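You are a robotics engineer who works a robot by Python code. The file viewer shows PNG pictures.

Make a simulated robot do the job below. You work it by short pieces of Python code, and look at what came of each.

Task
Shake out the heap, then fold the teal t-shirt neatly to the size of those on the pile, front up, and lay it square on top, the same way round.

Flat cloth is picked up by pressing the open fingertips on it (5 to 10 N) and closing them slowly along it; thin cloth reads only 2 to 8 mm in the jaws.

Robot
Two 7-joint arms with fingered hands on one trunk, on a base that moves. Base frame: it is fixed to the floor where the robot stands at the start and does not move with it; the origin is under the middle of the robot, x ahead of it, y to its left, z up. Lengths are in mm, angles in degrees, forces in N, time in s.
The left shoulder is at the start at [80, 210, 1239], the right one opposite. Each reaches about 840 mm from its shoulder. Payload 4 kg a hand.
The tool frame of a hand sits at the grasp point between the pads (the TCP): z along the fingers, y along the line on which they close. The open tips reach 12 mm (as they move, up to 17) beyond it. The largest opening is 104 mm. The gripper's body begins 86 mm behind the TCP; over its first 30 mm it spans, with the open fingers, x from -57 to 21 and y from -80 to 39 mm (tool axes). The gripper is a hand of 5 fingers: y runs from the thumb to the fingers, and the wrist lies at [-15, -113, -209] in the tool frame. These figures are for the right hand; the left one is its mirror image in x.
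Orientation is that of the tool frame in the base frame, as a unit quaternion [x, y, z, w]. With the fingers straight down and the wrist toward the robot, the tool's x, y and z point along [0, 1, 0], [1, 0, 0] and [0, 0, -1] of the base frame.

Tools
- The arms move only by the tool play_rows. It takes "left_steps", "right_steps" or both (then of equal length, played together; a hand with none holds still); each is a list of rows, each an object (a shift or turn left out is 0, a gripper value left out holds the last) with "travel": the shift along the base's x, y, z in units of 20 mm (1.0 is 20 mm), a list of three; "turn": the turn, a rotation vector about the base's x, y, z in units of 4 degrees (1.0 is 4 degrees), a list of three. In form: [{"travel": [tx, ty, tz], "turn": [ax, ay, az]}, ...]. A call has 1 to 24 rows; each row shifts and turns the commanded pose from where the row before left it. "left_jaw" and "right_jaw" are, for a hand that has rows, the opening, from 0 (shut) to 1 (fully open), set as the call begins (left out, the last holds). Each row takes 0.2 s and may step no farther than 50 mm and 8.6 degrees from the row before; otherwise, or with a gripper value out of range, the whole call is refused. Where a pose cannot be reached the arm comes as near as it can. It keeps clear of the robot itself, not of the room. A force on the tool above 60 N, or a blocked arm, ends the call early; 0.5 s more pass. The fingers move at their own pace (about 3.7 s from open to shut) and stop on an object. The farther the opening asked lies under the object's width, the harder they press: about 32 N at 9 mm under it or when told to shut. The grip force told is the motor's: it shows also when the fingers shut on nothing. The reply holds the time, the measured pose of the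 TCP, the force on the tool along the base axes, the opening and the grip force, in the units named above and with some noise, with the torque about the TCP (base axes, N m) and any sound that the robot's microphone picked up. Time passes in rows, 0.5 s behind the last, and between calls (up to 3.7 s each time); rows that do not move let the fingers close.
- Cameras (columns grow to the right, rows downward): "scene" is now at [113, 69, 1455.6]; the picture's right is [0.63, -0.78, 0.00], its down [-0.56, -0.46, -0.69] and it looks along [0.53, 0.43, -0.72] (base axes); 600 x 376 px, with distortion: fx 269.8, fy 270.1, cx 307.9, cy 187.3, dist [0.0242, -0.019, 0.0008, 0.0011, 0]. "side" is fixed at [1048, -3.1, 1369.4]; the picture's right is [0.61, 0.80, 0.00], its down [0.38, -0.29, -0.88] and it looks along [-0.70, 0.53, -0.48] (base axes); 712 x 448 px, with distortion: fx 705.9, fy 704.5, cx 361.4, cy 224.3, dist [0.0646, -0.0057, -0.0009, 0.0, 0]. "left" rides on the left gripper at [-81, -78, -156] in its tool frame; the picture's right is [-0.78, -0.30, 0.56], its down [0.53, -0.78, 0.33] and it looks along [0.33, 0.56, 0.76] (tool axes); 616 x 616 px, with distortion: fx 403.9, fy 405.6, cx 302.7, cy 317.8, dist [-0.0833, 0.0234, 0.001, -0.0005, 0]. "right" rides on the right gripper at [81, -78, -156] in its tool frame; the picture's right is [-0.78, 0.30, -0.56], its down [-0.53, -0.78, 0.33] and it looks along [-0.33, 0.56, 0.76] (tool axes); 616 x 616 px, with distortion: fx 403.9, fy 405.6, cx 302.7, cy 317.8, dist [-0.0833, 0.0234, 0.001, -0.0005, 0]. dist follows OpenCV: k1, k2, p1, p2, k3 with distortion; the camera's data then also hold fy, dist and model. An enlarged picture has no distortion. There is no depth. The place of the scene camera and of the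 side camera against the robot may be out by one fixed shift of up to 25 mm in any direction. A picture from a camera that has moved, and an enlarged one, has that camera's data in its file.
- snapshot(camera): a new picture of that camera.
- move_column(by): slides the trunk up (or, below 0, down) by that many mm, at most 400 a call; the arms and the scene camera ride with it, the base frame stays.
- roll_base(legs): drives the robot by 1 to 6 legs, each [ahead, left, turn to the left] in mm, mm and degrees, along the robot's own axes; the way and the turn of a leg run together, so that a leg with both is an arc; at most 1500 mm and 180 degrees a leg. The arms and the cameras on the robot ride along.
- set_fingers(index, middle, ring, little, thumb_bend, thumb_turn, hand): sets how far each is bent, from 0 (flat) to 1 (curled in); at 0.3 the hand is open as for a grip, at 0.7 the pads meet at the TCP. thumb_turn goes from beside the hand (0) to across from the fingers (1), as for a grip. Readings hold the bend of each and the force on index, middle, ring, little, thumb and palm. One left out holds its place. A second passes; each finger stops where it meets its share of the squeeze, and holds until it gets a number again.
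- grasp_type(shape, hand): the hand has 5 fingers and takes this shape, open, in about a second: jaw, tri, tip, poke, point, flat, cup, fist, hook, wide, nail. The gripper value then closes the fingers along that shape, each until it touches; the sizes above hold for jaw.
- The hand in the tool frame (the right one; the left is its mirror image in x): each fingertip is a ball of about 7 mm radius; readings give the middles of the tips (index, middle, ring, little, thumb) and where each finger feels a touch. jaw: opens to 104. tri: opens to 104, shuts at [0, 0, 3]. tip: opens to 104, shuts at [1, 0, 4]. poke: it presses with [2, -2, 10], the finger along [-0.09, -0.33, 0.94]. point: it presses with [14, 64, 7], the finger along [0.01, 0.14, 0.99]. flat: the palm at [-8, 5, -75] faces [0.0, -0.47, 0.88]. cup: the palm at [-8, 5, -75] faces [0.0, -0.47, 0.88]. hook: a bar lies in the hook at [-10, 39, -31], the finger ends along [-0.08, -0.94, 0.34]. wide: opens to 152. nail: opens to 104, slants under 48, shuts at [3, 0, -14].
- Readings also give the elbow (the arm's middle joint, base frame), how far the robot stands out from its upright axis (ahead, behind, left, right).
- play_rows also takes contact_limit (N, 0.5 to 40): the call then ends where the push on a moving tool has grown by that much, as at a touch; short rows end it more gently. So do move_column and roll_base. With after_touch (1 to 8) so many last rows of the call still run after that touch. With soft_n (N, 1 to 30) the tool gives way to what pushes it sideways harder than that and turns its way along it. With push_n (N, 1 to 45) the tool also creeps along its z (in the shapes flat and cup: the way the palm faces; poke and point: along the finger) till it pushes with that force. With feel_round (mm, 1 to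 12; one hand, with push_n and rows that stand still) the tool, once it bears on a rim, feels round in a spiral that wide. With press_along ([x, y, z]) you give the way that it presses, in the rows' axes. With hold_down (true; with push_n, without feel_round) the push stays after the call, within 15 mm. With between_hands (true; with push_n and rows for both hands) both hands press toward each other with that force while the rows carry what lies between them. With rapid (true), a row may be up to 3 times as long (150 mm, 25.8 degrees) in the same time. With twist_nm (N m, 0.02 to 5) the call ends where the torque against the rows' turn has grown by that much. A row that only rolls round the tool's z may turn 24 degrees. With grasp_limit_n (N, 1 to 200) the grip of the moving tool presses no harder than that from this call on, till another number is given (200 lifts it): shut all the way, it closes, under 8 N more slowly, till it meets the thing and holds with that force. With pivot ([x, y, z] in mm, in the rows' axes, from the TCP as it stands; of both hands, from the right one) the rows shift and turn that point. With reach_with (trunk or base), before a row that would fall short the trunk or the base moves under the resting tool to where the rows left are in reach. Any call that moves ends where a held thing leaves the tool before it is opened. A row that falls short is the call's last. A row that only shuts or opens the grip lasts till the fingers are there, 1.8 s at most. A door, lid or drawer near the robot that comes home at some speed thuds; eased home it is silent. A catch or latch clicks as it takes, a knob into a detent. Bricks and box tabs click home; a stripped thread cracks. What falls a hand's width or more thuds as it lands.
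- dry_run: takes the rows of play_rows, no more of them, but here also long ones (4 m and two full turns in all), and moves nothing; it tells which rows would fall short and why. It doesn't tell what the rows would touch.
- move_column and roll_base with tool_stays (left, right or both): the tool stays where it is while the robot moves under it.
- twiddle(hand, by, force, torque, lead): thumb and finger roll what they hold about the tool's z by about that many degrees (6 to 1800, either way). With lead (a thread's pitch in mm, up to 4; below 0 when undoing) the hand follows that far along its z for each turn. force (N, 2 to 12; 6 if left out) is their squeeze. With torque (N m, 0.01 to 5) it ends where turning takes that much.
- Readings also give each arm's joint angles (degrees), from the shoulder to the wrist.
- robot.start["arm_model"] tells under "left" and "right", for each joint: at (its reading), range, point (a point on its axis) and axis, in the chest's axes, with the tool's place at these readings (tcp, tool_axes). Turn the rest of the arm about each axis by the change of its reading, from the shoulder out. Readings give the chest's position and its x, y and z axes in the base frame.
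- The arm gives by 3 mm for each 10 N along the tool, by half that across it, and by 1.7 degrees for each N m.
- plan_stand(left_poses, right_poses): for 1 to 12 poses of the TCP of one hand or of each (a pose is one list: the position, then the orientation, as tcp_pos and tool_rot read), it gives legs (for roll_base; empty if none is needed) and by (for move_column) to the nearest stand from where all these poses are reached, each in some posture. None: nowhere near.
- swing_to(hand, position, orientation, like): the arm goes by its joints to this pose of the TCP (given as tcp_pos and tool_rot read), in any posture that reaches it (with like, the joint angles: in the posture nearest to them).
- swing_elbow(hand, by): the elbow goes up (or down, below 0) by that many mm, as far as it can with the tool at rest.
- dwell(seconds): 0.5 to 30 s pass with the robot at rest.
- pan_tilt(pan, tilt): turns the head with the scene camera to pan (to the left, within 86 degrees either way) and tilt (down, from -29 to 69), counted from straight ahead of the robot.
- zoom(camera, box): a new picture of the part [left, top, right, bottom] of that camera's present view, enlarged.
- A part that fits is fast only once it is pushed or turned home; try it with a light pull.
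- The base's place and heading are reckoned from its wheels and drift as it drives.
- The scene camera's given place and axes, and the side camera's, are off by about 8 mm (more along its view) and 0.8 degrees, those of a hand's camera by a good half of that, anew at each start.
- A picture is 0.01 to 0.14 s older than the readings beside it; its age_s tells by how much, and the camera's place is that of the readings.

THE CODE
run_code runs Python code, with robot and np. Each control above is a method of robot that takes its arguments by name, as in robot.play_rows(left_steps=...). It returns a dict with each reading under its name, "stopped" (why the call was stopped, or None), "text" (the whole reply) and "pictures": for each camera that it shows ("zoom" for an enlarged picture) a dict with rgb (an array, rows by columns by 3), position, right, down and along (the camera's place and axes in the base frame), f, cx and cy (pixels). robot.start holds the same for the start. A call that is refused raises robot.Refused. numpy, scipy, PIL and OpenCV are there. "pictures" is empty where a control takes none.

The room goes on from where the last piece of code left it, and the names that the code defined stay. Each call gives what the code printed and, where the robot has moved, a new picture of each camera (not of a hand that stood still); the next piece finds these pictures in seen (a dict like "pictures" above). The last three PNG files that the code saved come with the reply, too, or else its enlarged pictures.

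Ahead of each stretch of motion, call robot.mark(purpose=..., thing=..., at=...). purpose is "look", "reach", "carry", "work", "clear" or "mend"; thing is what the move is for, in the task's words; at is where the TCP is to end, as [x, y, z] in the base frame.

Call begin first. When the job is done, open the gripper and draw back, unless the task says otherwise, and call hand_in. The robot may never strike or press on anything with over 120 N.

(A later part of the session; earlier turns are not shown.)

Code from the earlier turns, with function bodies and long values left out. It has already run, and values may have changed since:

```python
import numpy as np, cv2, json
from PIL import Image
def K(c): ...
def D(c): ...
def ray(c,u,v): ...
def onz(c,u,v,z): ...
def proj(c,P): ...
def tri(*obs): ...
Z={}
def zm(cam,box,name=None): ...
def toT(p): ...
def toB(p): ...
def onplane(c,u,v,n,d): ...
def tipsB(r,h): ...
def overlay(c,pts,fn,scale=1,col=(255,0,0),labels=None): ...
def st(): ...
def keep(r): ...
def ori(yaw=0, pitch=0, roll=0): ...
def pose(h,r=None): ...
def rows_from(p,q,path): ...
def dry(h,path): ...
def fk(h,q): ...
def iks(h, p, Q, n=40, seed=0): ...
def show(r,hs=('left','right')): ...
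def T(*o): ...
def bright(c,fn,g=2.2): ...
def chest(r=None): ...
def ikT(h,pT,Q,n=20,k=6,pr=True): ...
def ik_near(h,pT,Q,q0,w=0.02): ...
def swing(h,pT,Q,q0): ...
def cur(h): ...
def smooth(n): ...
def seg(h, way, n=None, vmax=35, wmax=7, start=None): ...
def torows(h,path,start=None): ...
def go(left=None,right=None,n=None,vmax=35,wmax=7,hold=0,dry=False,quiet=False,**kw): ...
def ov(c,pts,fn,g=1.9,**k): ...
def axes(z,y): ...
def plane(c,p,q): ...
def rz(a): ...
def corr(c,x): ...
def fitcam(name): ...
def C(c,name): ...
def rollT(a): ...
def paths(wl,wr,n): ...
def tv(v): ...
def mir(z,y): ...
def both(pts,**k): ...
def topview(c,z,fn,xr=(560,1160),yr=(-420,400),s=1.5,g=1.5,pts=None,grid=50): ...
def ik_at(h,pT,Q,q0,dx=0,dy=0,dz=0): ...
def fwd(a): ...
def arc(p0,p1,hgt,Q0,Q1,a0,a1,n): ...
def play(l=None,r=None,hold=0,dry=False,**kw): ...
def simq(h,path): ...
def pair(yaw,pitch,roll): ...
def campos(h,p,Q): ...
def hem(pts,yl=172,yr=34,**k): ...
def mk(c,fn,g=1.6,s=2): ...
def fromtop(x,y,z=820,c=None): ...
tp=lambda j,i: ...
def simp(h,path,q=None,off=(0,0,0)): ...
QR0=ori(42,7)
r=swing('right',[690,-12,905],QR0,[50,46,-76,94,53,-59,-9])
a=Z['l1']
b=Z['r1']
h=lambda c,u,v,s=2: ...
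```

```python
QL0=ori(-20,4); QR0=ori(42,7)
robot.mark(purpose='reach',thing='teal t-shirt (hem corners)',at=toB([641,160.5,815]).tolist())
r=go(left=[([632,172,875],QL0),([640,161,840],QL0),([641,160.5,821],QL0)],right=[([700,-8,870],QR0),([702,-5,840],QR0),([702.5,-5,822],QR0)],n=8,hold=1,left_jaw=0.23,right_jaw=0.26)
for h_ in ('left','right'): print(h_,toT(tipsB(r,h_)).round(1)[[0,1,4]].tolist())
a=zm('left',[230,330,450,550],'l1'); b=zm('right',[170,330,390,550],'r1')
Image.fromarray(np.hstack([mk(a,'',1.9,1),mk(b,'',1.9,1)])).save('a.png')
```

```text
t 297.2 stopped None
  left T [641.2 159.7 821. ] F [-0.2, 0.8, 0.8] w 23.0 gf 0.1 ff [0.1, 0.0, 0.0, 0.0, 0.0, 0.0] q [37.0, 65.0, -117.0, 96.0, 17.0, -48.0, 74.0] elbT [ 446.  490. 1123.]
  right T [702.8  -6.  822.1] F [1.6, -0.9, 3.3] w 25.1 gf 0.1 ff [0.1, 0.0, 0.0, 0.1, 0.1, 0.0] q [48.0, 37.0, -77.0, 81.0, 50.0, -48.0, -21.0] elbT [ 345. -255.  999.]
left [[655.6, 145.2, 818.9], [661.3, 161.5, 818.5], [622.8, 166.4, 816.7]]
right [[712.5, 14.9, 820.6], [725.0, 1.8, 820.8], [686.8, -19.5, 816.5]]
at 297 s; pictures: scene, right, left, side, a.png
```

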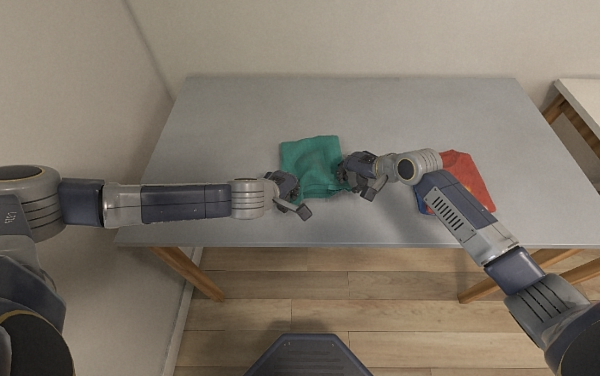

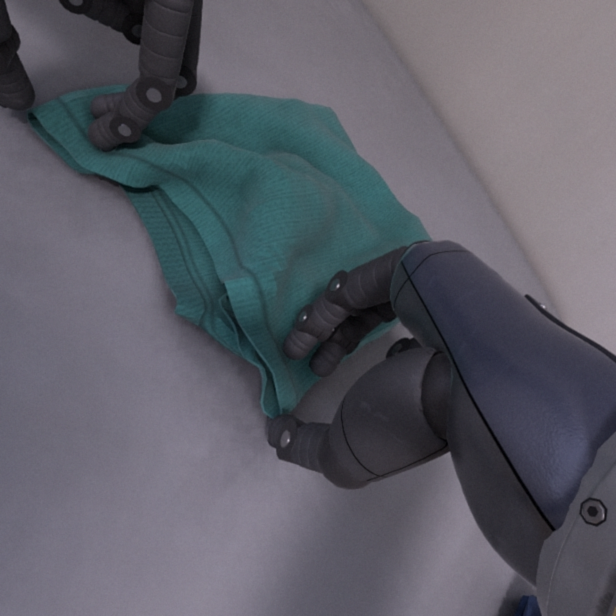

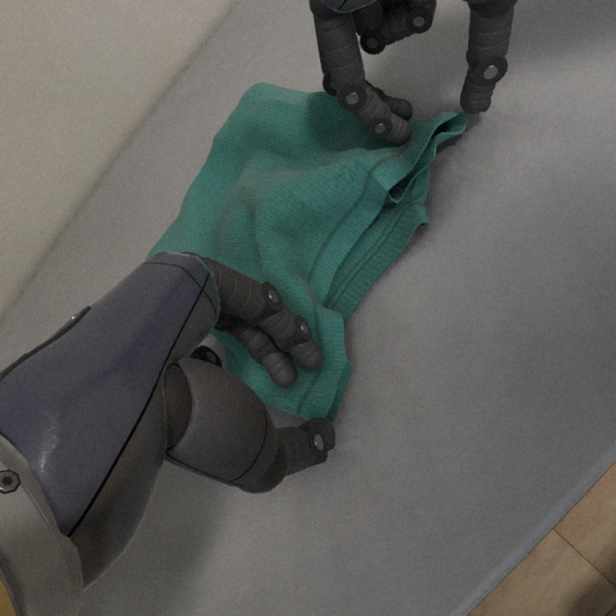

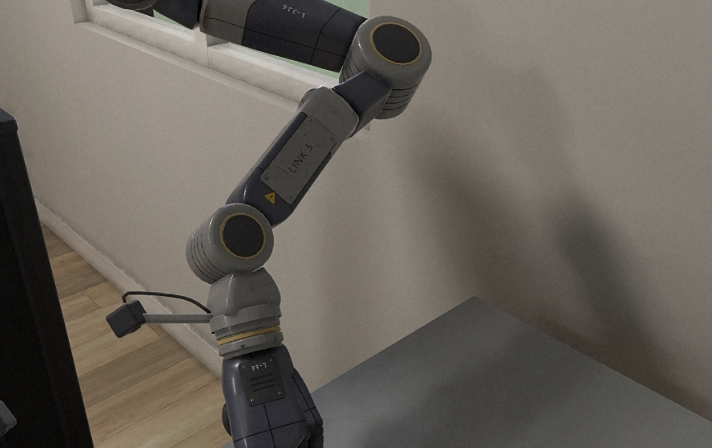

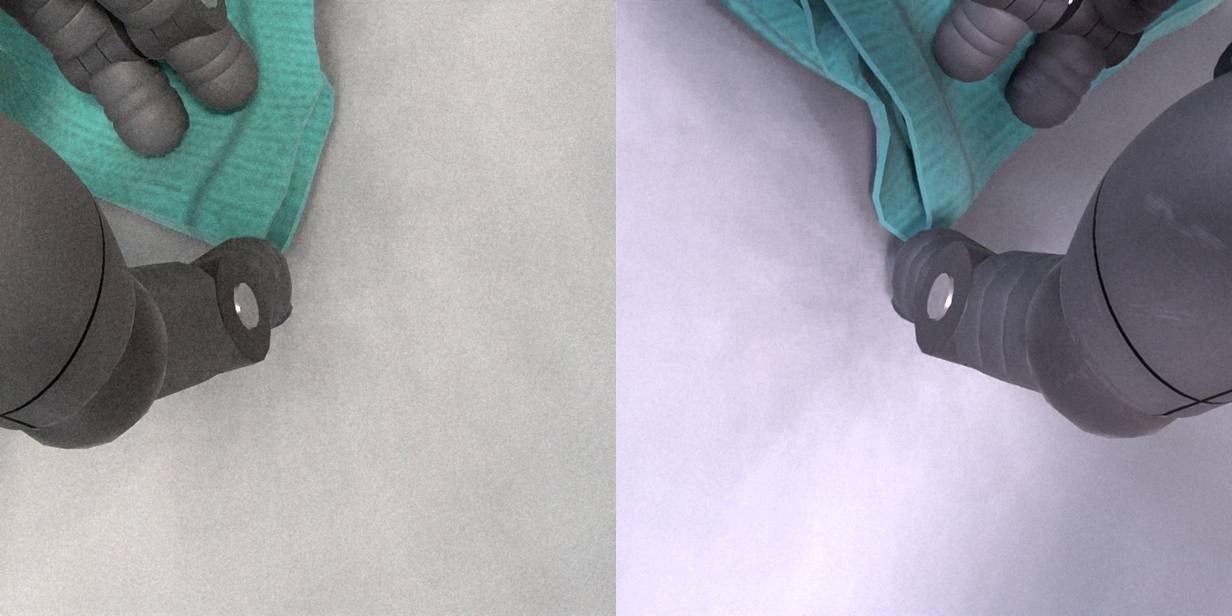

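```python
robot.mark(purpose='work',thing='teal t-shirt (pinch hem corners)',at=toB([648,158,813]).tolist())
z0=[tv([0,0,0])]
r=keep(robot.play_rows(left_steps=z0*6,right_steps=z0*6,push_n=7)); show(r)
for h_ in ('left','right'): print(h_,toT(tipsB(r,h_)).round(1)[[0,1,4]].tolist())
a=zm('left',[230,330,450,550],'l1'); b=zm('right',[170,330,390,550],'r1')
i1=np.hstack([mk(a,'',1.9,1),mk(b,'',1.9,1)])
dl=np.array([.94,-.34,0])*8/4; dr=np.array([.74,.67,0])*6/4
r=keep(robot.play_rows(left_steps=[tv(dl)]*4+z0*4,right_steps=[tv(dr)]*4+z0*4,left_jaw=0,right_jaw=0,push_n=6,grasp_limit_n=18)); show(r)
for h_ in ('left','right'): print(h_,toT(tipsB(r,h_)).round(1)[[0,1,4]].tolist())
a=zm('left',[230,330,450,550],'l1'); b=zm('right',[170,330,390,550],'r1')
Image.fromarray(np.vstack([i1,np.hstack([mk(a,'',1.9,1),mk(b,'',1.9,1)])])).save('a.png')
```

```text
t 298.9 stopped None
  left T [641.3 159.3 813.2] F [-0.2, 1.3, 7.2] w 24.8 gf 0.1 ff [0.1, 0.0, 0.0, 0.0, 6.4, 0.0] q [37.0, 64.0, -117.0, 95.0, 17.0, -48.0, 74.0] elbT [ 444.  488. 1118.]
  right T [703.   -5.5 816.6] F [-0.5, -1.6, 3.8] w 25.9 gf 0.1 ff [0.0, 0.0, 0.0, 0.0, 0.0, 0.1] q [47.0, 37.0, -77.0, 80.0, 50.0, -47.0, -22.0] elbT [ 345. -254.  998.]
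left [[655.8, 144.8, 811.1], [661.5, 161.0, 810.7], [623.5, 166.1, 808.2]]
right [[711.6, 15.0, 814.5], [725.2, 2.3, 815.3], [687.1, -19.0, 811.0]]
t 301.0 stopped None
  left T [648.  156.4 813.4] F [-3.2, 0.7, 5.5] w 0.0 gf 17.6 ff [0.0, 0.0, 0.0, 0.1, 0.1, 0.0] q [36.0, 64.0, -117.0, 93.0, 17.0, -47.0, 73.0] elbT [ 448.  485. 1118.]
  right T [707.3  -1.7 814. ] F [-0.2, -0.7, 4.1] w 0.0 gf 18.1 ff [0.1, 0.0, 0.1, 0.0, 0.1, 0.0] q [45.0, 37.0, -76.0, 78.0, 50.0, -47.0, -21.0] elbT [ 350. -251.  999.]
left [[641.9, 151.6, 811.1], [654.8, 164.9, 808.5], [640.7, 160.5, 808.6]]
right [[702.4, 4.8, 810.4], [708.6, -13.7, 814.2], [713.0, 2.6, 814.9]]
at 301 s; pictures: scene, right, left, side, a.png
```

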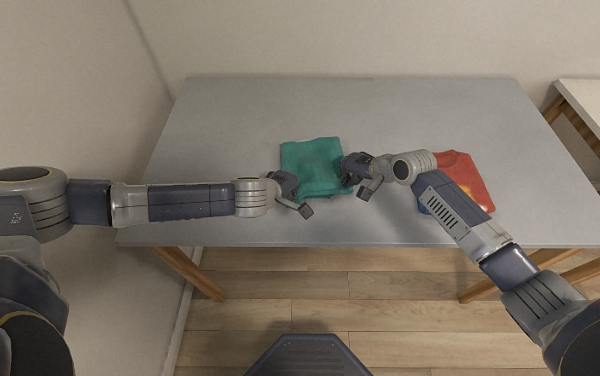

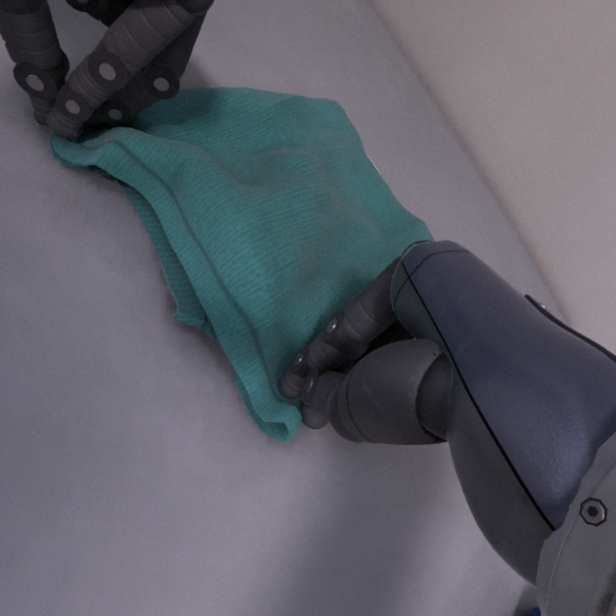

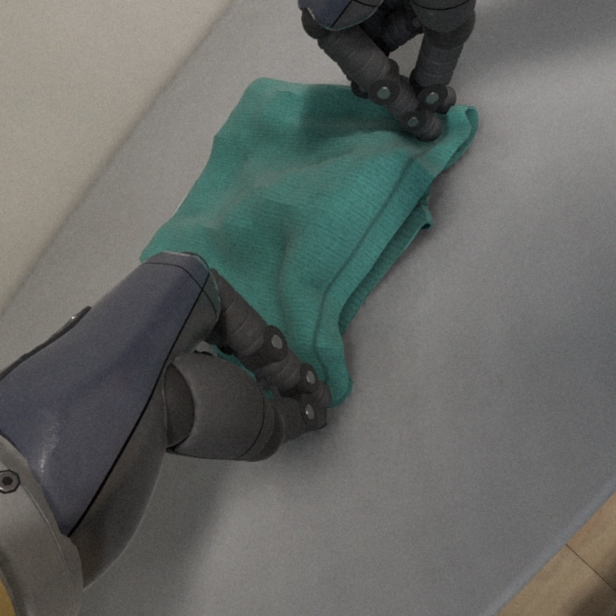

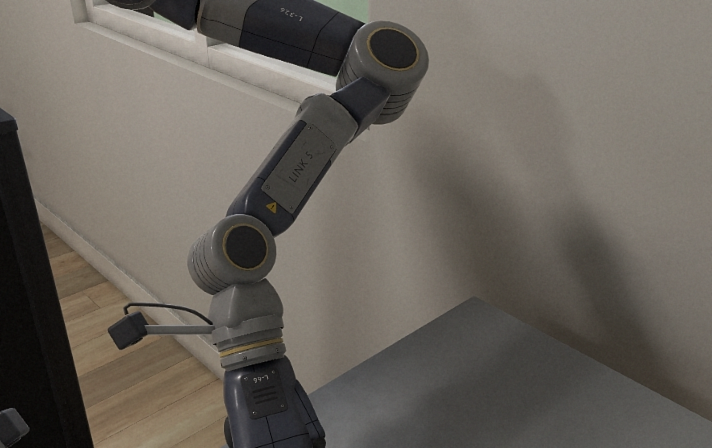

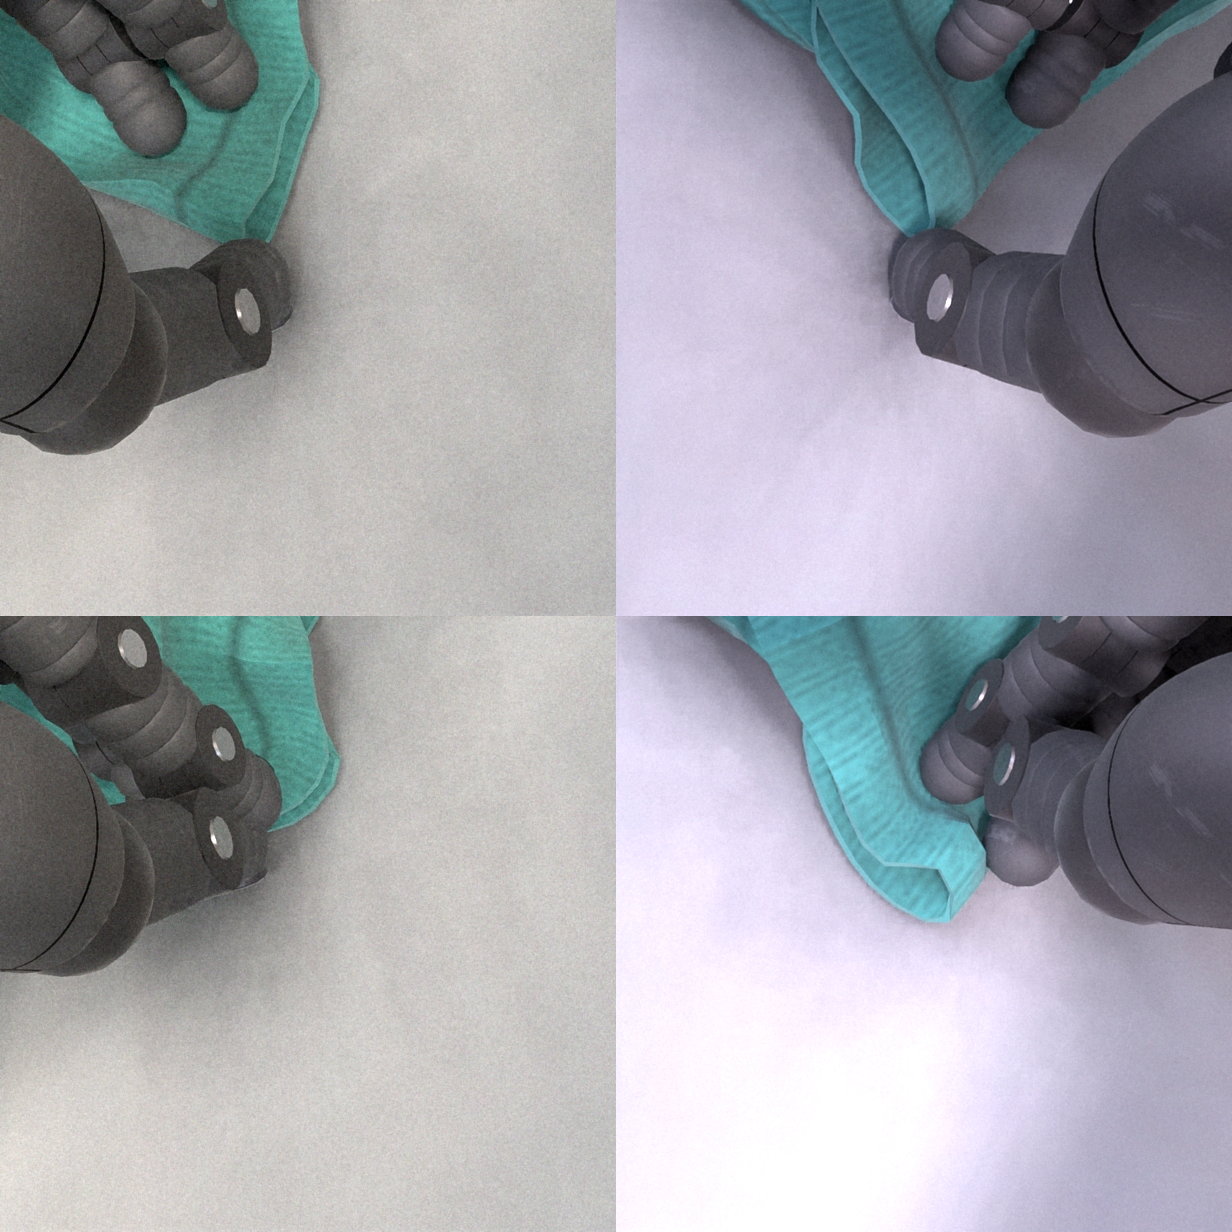

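```python
a=zm('left',[350,50,500,200],'l1'); b=zm('right',[10,50,170,210],'r1')
Image.fromarray(np.hstack([mk(a,'',2.2,1.2),mk(b,'',2.2,1.2)])).save('a.png')
r=st(); print(r['left_bend'],r['right_bend'],r['left_fingertips'],r['right_fingertips'])
z=zm('scene',[262,120,372,225],'s1'); topview(C(z,'scene'),820,'c.png',xr=(600,920),yr=(-40,230),s=3.5,g=1.6,grid=25)
```

```text
[0.72, 0.71, 0.97, 0.98, 0.7, 1.0] [0.71, 0.75, 0.98, 0.99, 0.7, 1.0] [[-6.6, -4.2, 2.0], [10.3, 3.1, 5.1], [24.6, -7.4, -59.5], [36.5, -8.4, -65.2], [1.3, -8.6, 4.2]] [[8.1, 0.2, 3.6], [-9.8, -7.0, -1.0], [-25.5, -7.0, -60.8], [-35.5, -8.1, -65.6], [-0.6, 7.1, 0.0]]
at 301 s; pictures: a.png, c.png
```

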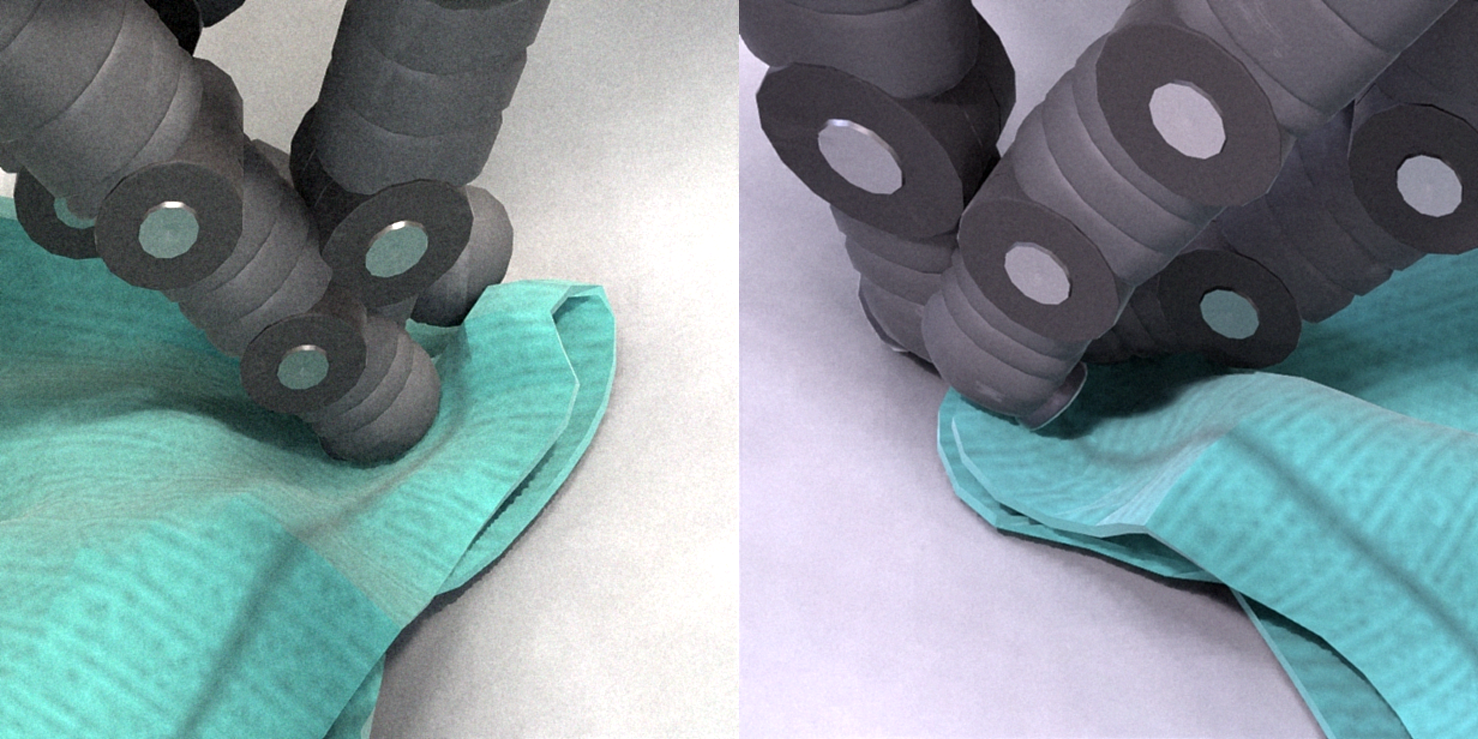

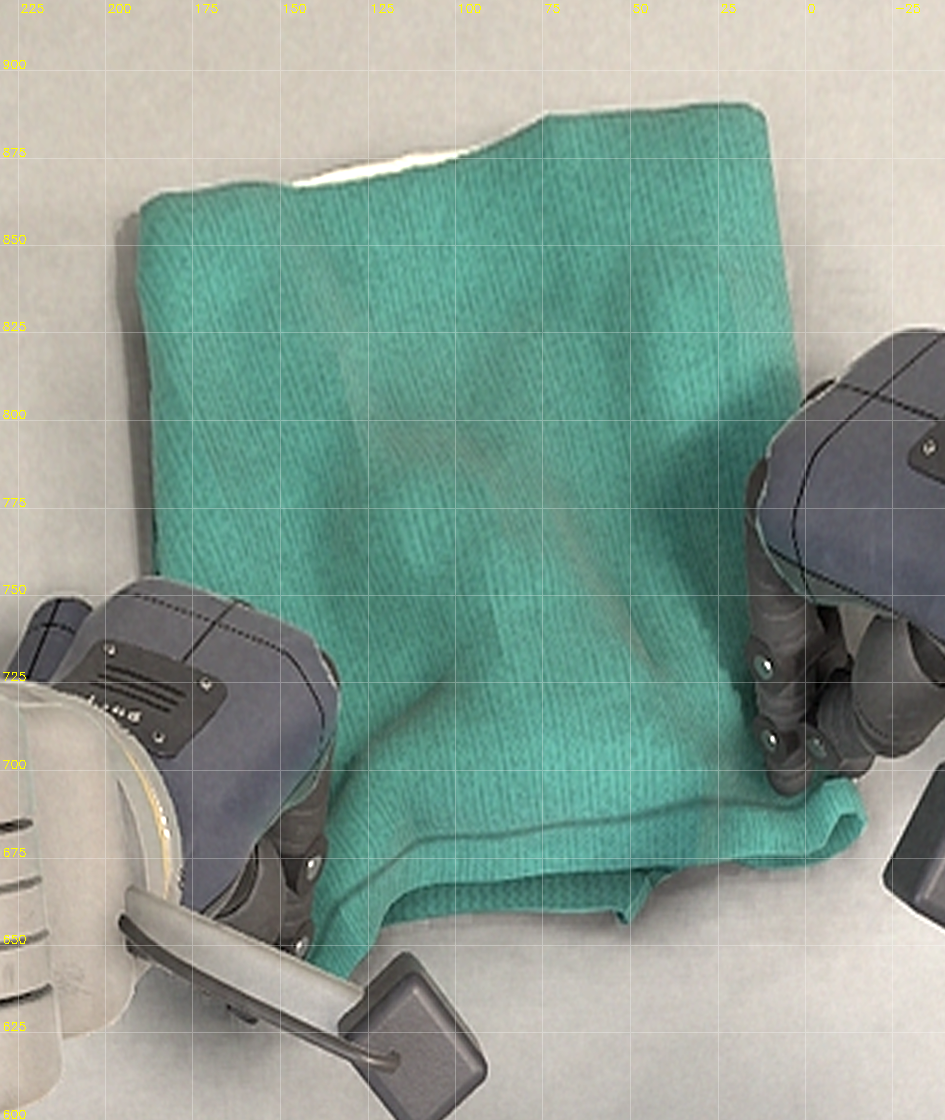

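```python
robot.mark(purpose='work',thing='teal t-shirt (square the half fold)',at=toB([665,165,850]).tolist())
r=go(left=[([652,158,830],QL0),([662,163,850],ori(-22,6))],right=[([709,0,830],QR0),([716,4,850],ori(41,8))],n=4,hold=0)
a=zm('left',[200,0,560,480],'l1'); b=zm('right',[0,30,360,510],'r1')
Image.fromarray(np.hstack([mk(a,'',2.0,1.4),mk(b,'',2.0,1.4)])).save('a.png')
```

```text
t 303.4 stopped None
  left T [662.8 163.9 846.9] F [-1.3, 0.3, -2.5] w 0.0 gf 17.6 ff [0.0, 0.0, 0.0, 0.0, 0.0, 0.0] q [38.0, 69.0, -114.0, 96.0, 22.0, -46.0, 70.0] elbT [ 448.  497. 1140.]
  right T [716.5   5.2 848.2] F [0.8, -0.9, 0.5] w 0.0 gf 2.7 ff [0.0, 0.0, 0.1, 0.1, 0.1, 0.1] q [44.0, 39.0, -74.0, 82.0, 50.0, -50.0, -16.0] elbT [ 361. -253. 1005.]
at 303 s; pictures: scene, right, left, side, a.png
```

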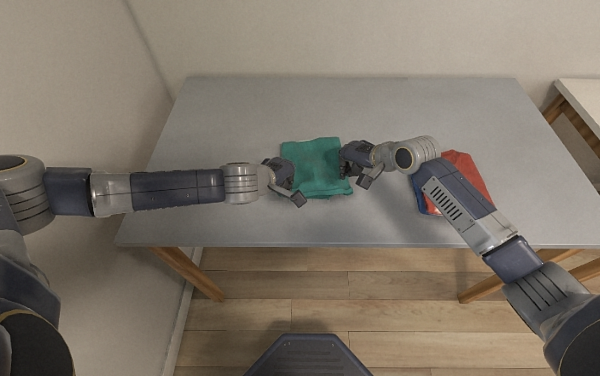

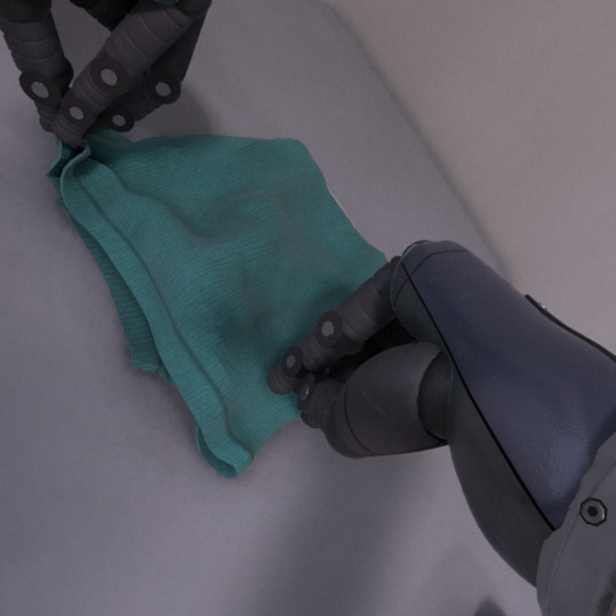

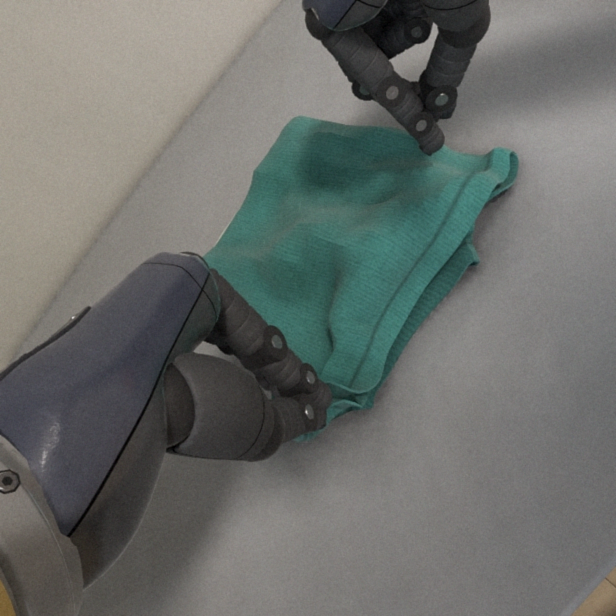

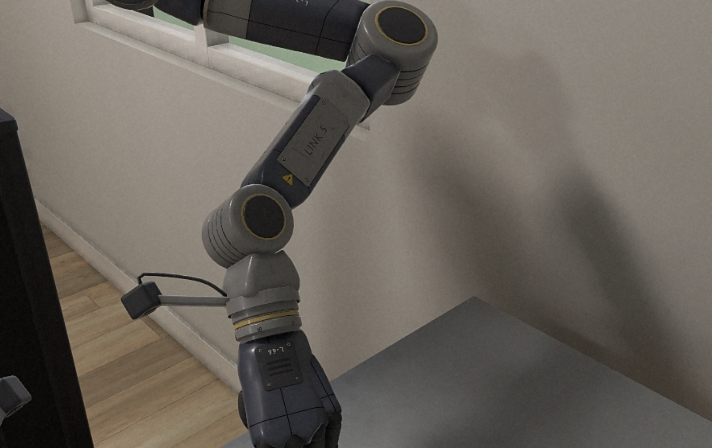

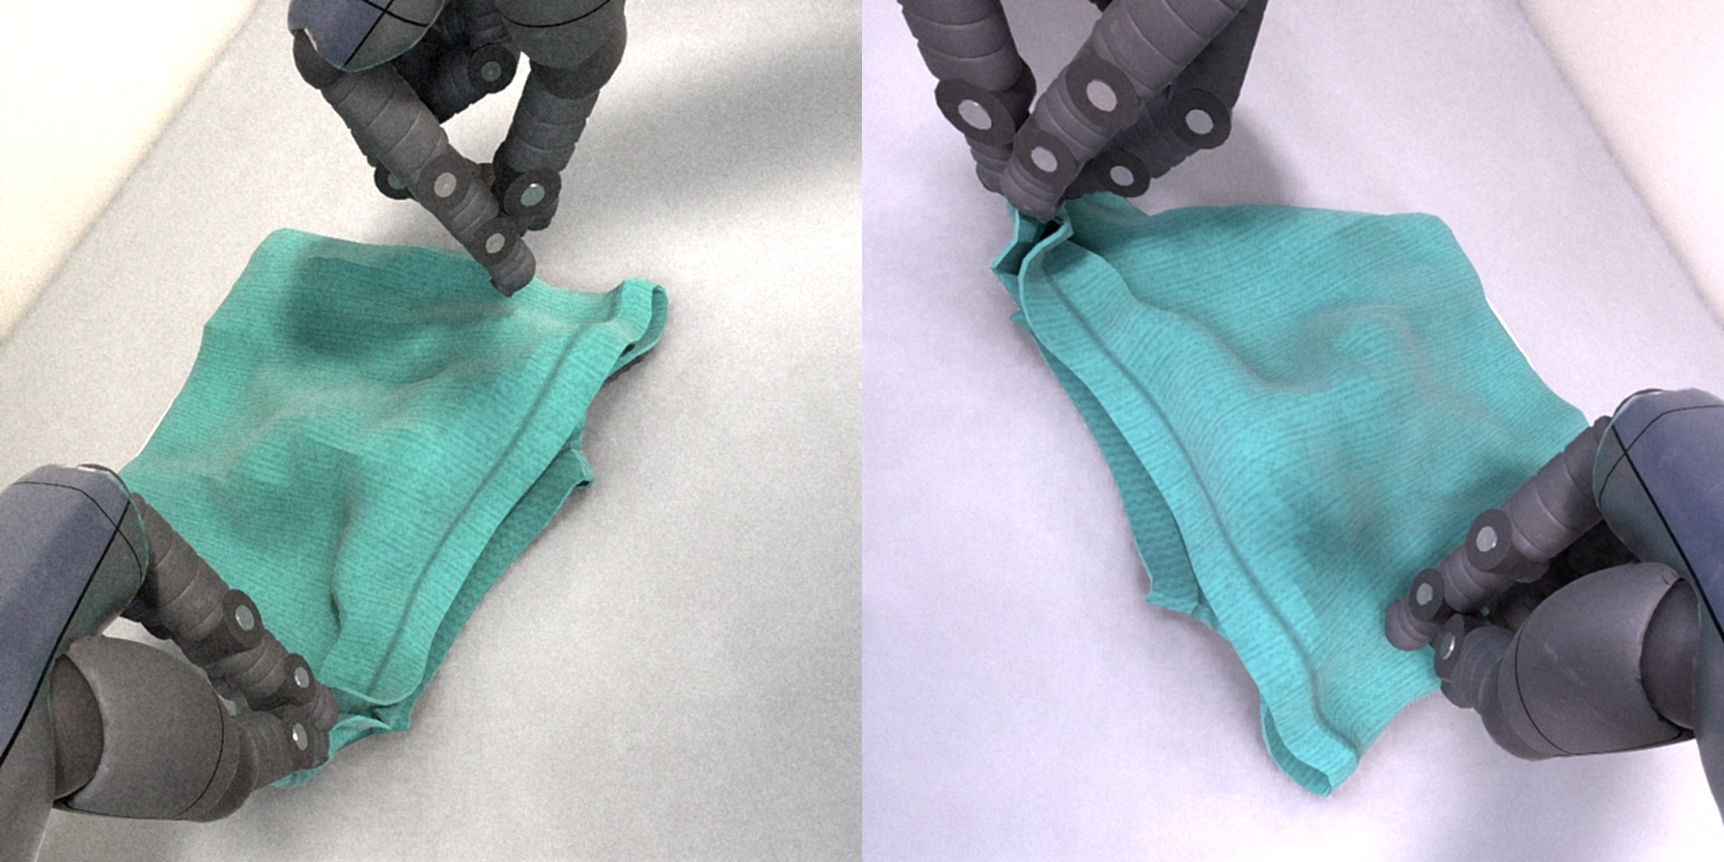

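```python
a=zm('left',[420,120,540,240],'l1'); b=zm('right',[150,370,290,510],'r1')
Image.fromarray(np.hstack([mk(a,'',2.2,1),mk(b,'',2.2,1)])).save('a.png')
z=zm('scene',[262,120,372,225],'s1'); topview(C(z,'scene'),815,'c.png',xr=(630,790),yr=(-50,110),s=5,g=1.6,grid=10)
```

```text
at 303 s; pictures: a.png, c.png
```

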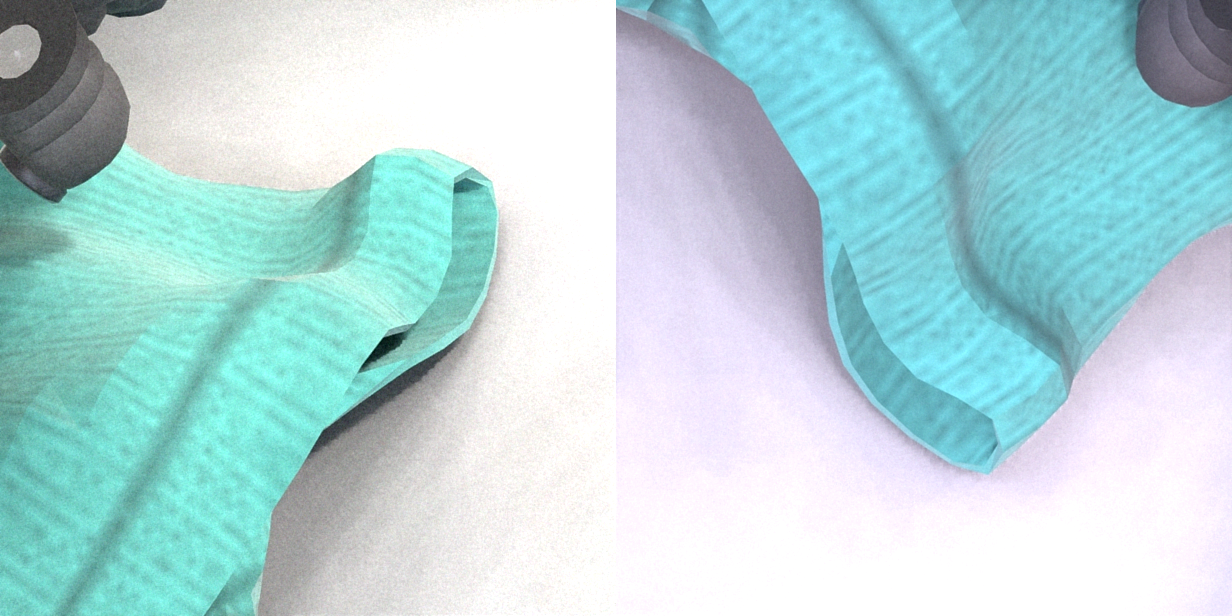

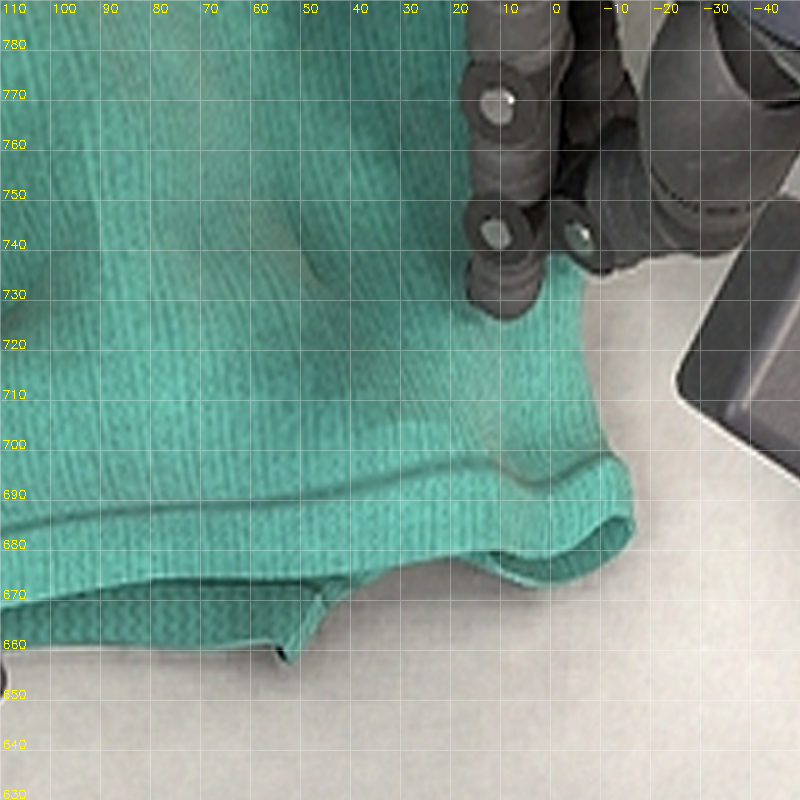

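```python
QR1=ori(8,10,12)
print(campos('left',*cur('left')),campos('right',[688,5,815],QR1))
robot.mark(purpose='mend',thing='teal t-shirt (right hem corner)',at=toB([688,5,815]).tolist())
r=go(right=[([700,3,852],ori(20,10,8)),([688,5,842],QR1),([688,5,820],QR1)],n=7,hold=1,right_jaw=0.24)
print(toT(tipsB(r,'right')).round(1)[[0,1,4]].tolist())
a=zm('left',[380,80,560,260],'l1'); b=zm('right',[170,330,390,550],'r1')
Image.fromarray(np.hstack([mk(a,'',1.9,1),mk(b,'',1.9,1)])).save('a.png')
```

```text
[545.76171984 123.44222188 994.035944  ] [576.28463893  36.55505025 968.31326396]
t 305.4 stopped None
  right T [688.1   5.3 820.3] F [2.2, -2.8, 2.4] w 26.2 gf 0.1 ff [0.0, 0.0, 0.0, 0.0, 0.1, 0.0] q [51.0, 16.0, -71.0, 91.0, 15.0, -47.0, 16.0] elbT [ 272. -182.  950.]
[[706.5, 17.7, 821.5], [708.3, 0.1, 818.5], [669.4, 1.7, 813.0]]
at 305 s; pictures: scene, right, side, a.png
```

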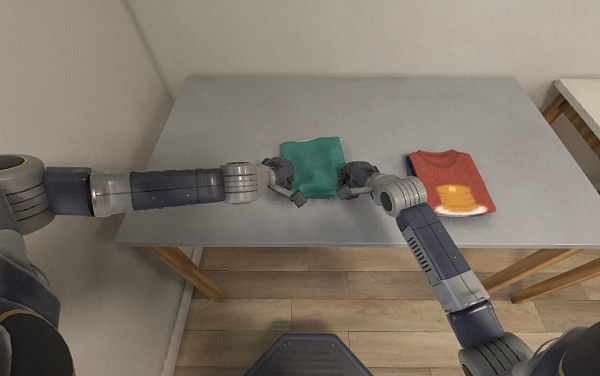

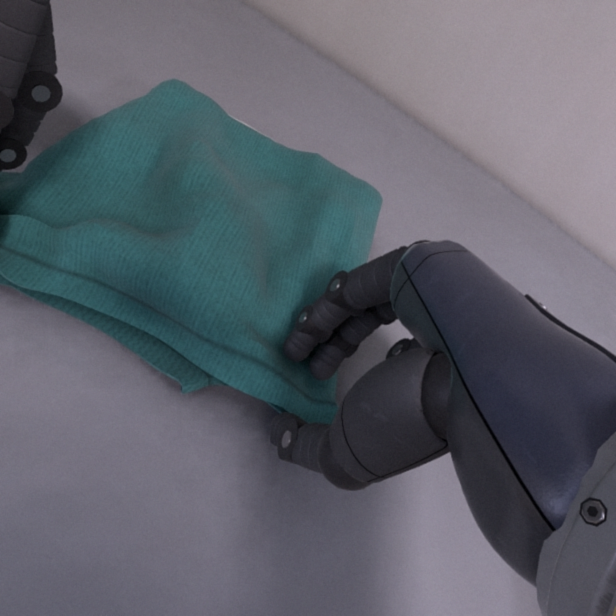

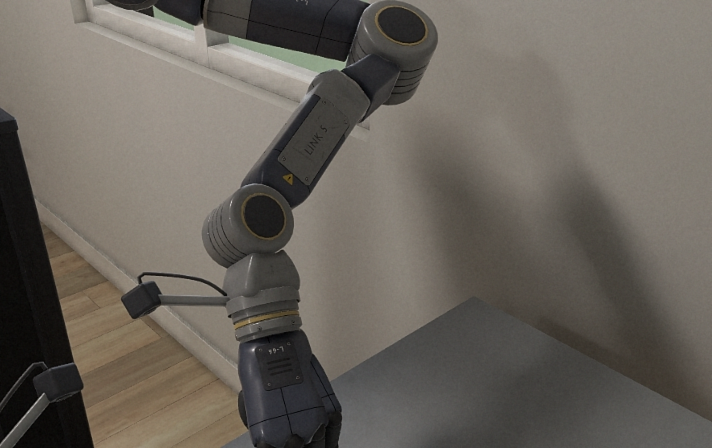

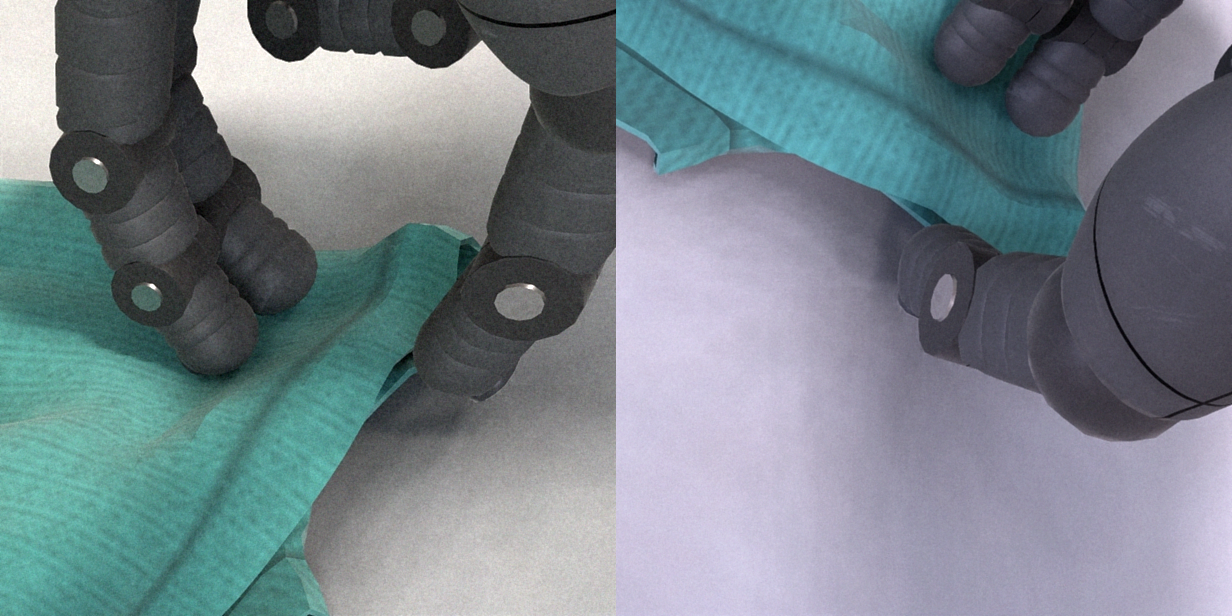

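```python
r=keep(robot.play_rows(right_steps=z0*5,push_n=7)); show(r,('right',))
print(toT(tipsB(r,'right')).round(1)[[0,1,4]].tolist())
a=zm('left',[380,80,560,260],'l1'); i1=mk(a,'',1.9,1)
dr=np.array([.99,.14,0])*7/4
r=keep(robot.play_rows(right_steps=[tv(dr)]*4+z0*4,right_jaw=0,push_n=5,grasp_limit_n=18)); show(r,('right',))
print(toT(tipsB(r,'right')).round(1)[[0,1,4]].tolist(), r['right_fingertips'])
a=zm('left',[380,80,560,260],'l1'); b=zm('right',[170,330,390,550],'r1')
Image.fromarray(np.hstack([i1,mk(a,'',1.9,1),mk(b,'',1.9,1)])).save('a.png')
```

```text
t 306.7 stopped None
  right T [688.2   6.6 816.3] F [2.2, -1.8, 2.9] w 24.3 gf 0.0 ff [0.1, 0.0, 0.0, 0.0, 0.1, 0.0] q [51.0, 16.0, -71.0, 90.0, 15.0, -46.0, 16.0] elbT [ 271. -181.  950.]
[[706.2, 18.7, 817.0], [708.4, 1.4, 814.5], [667.8, 5.0, 809.6]]
t 308.8 stopped None
  right T [695.3   7.1 817.5] F [2.1, -2.4, 4.9] w 0.0 gf 18.0 ff [0.0, 0.0, 0.0, 0.0, 0.0, 0.0] q [49.0, 18.0, -70.0, 89.0, 15.0, -46.0, 18.0] elbT [ 281. -187.  953.]
[[697.2, 12.4, 814.7], [700.6, -0.1, 812.1], [685.4, 4.8, 811.3]] [[4.2, 2.1, 4.2], [-9.0, 3.2, 4.3], [-23.9, -6.9, -61.0], [-36.1, -7.2, -65.4], [-1.8, -11.0, 4.0]]
at 309 s; pictures: scene, right, side, a.png
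```

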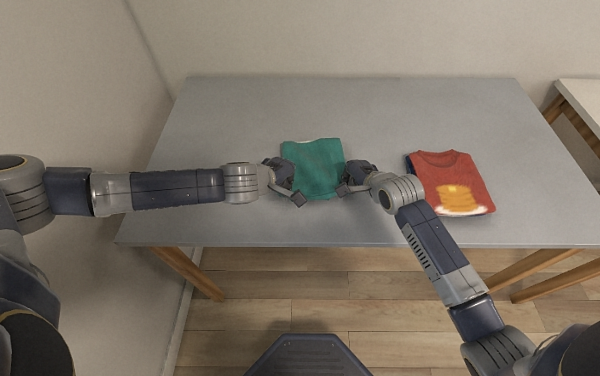

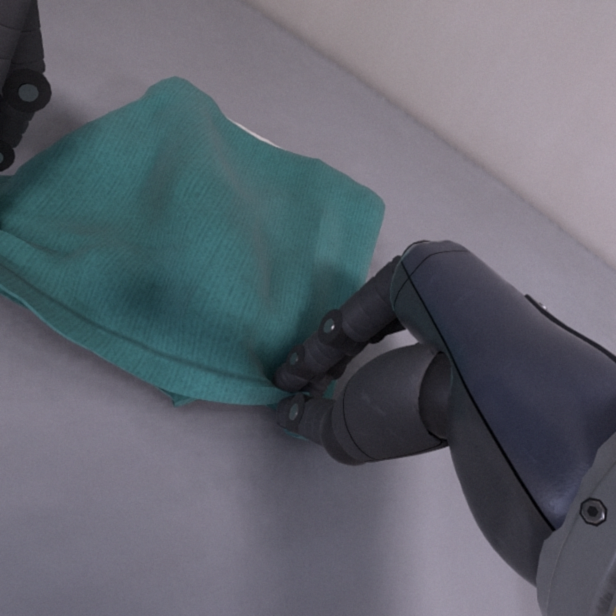

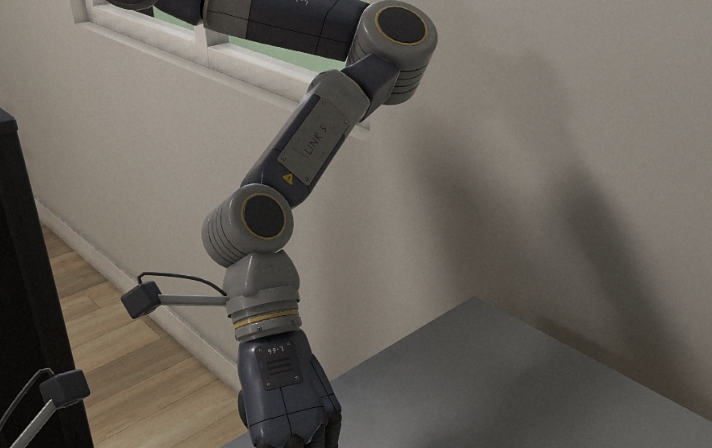

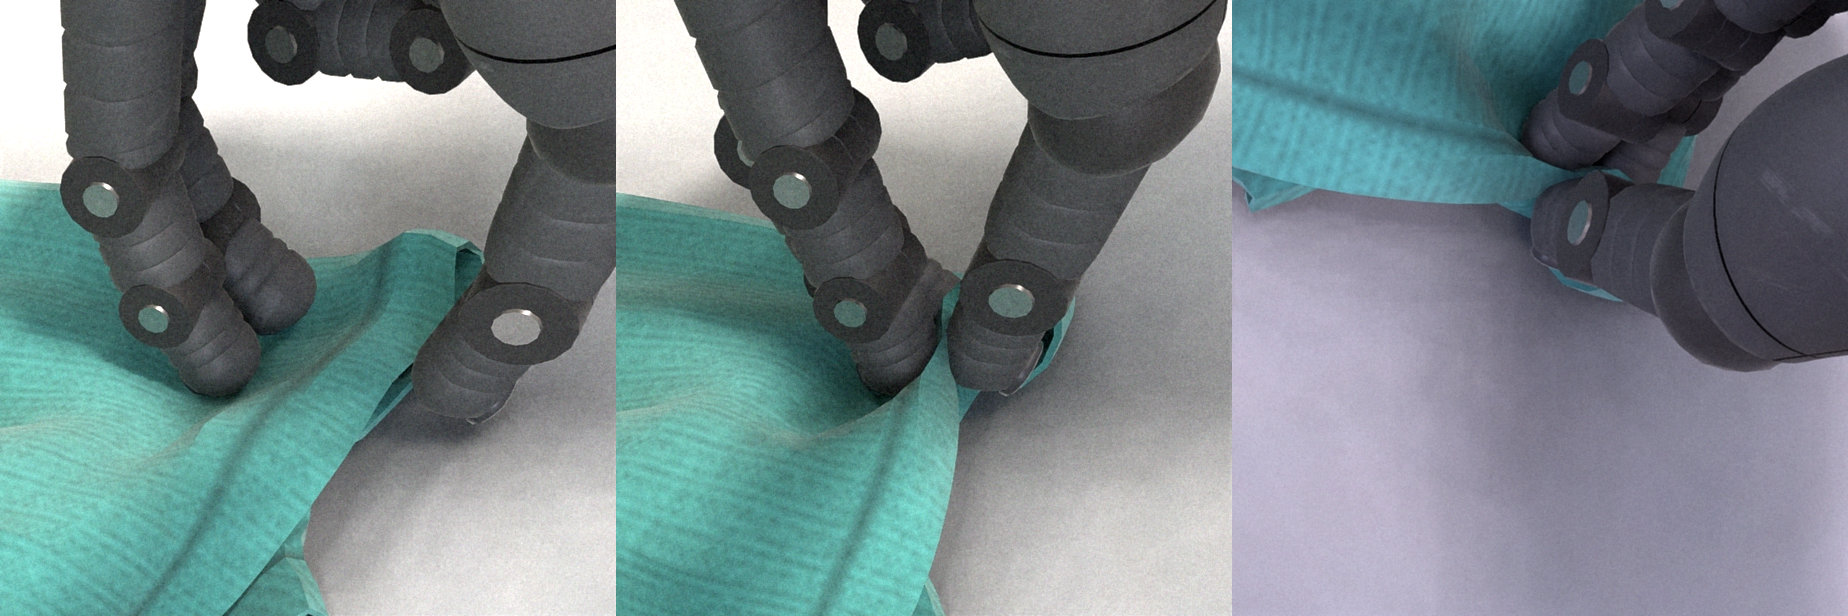

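```python
robot.mark(purpose='work',thing='teal t-shirt (square the half fold)',at=toB([830,181,965]).tolist())
QLp=ori(-30,10); QRp=ori(8,10,14)
r=go(left=[([700,174,880],ori(-25,8)),([765,181,935],QLp),([830,181,965],QLp)],right=[([712,14,872],QR1),([768,21,930],QRp),([830,21,960],QRp)],n=10,hold=1)
a=zm('left',[200,100,616,516],'l1'); b=zm('right',[0,100,416,516],'r1')
Image.fromarray(np.hstack([mk(a,'',2.0,1.4),mk(b,'',2.0,1.4)])).save('a.png')
z=zm('scene',[255,95,375,225],'s1'); bright(z,'b.png',1.6)
```

```text
t 312.4 stopped None
  left T [830.7 181.1 964.9] F [-0.6, 0.7, -1.6] w 0.0 gf 17.7 ff [0.1, 0.0, 0.0, 0.0, 0.1, 0.0] q [25.0, 95.0, -117.0, 67.0, 89.0, -21.0, 21.0] elbT [ 500.  451. 1274.]
  right T [830.6  21.2 958.7] F [1.1, -0.9, -1.2] w 0.0 gf 18.1 ff [0.1, 0.1, 0.0, 0.0, 0.0, 0.0] q [23.0, 53.0, -54.0, 71.0, 35.0, -56.0, 27.0] elbT [ 448. -216. 1050.]
at 313 s; pictures: scene, right, left, side, a.png, b.png
```

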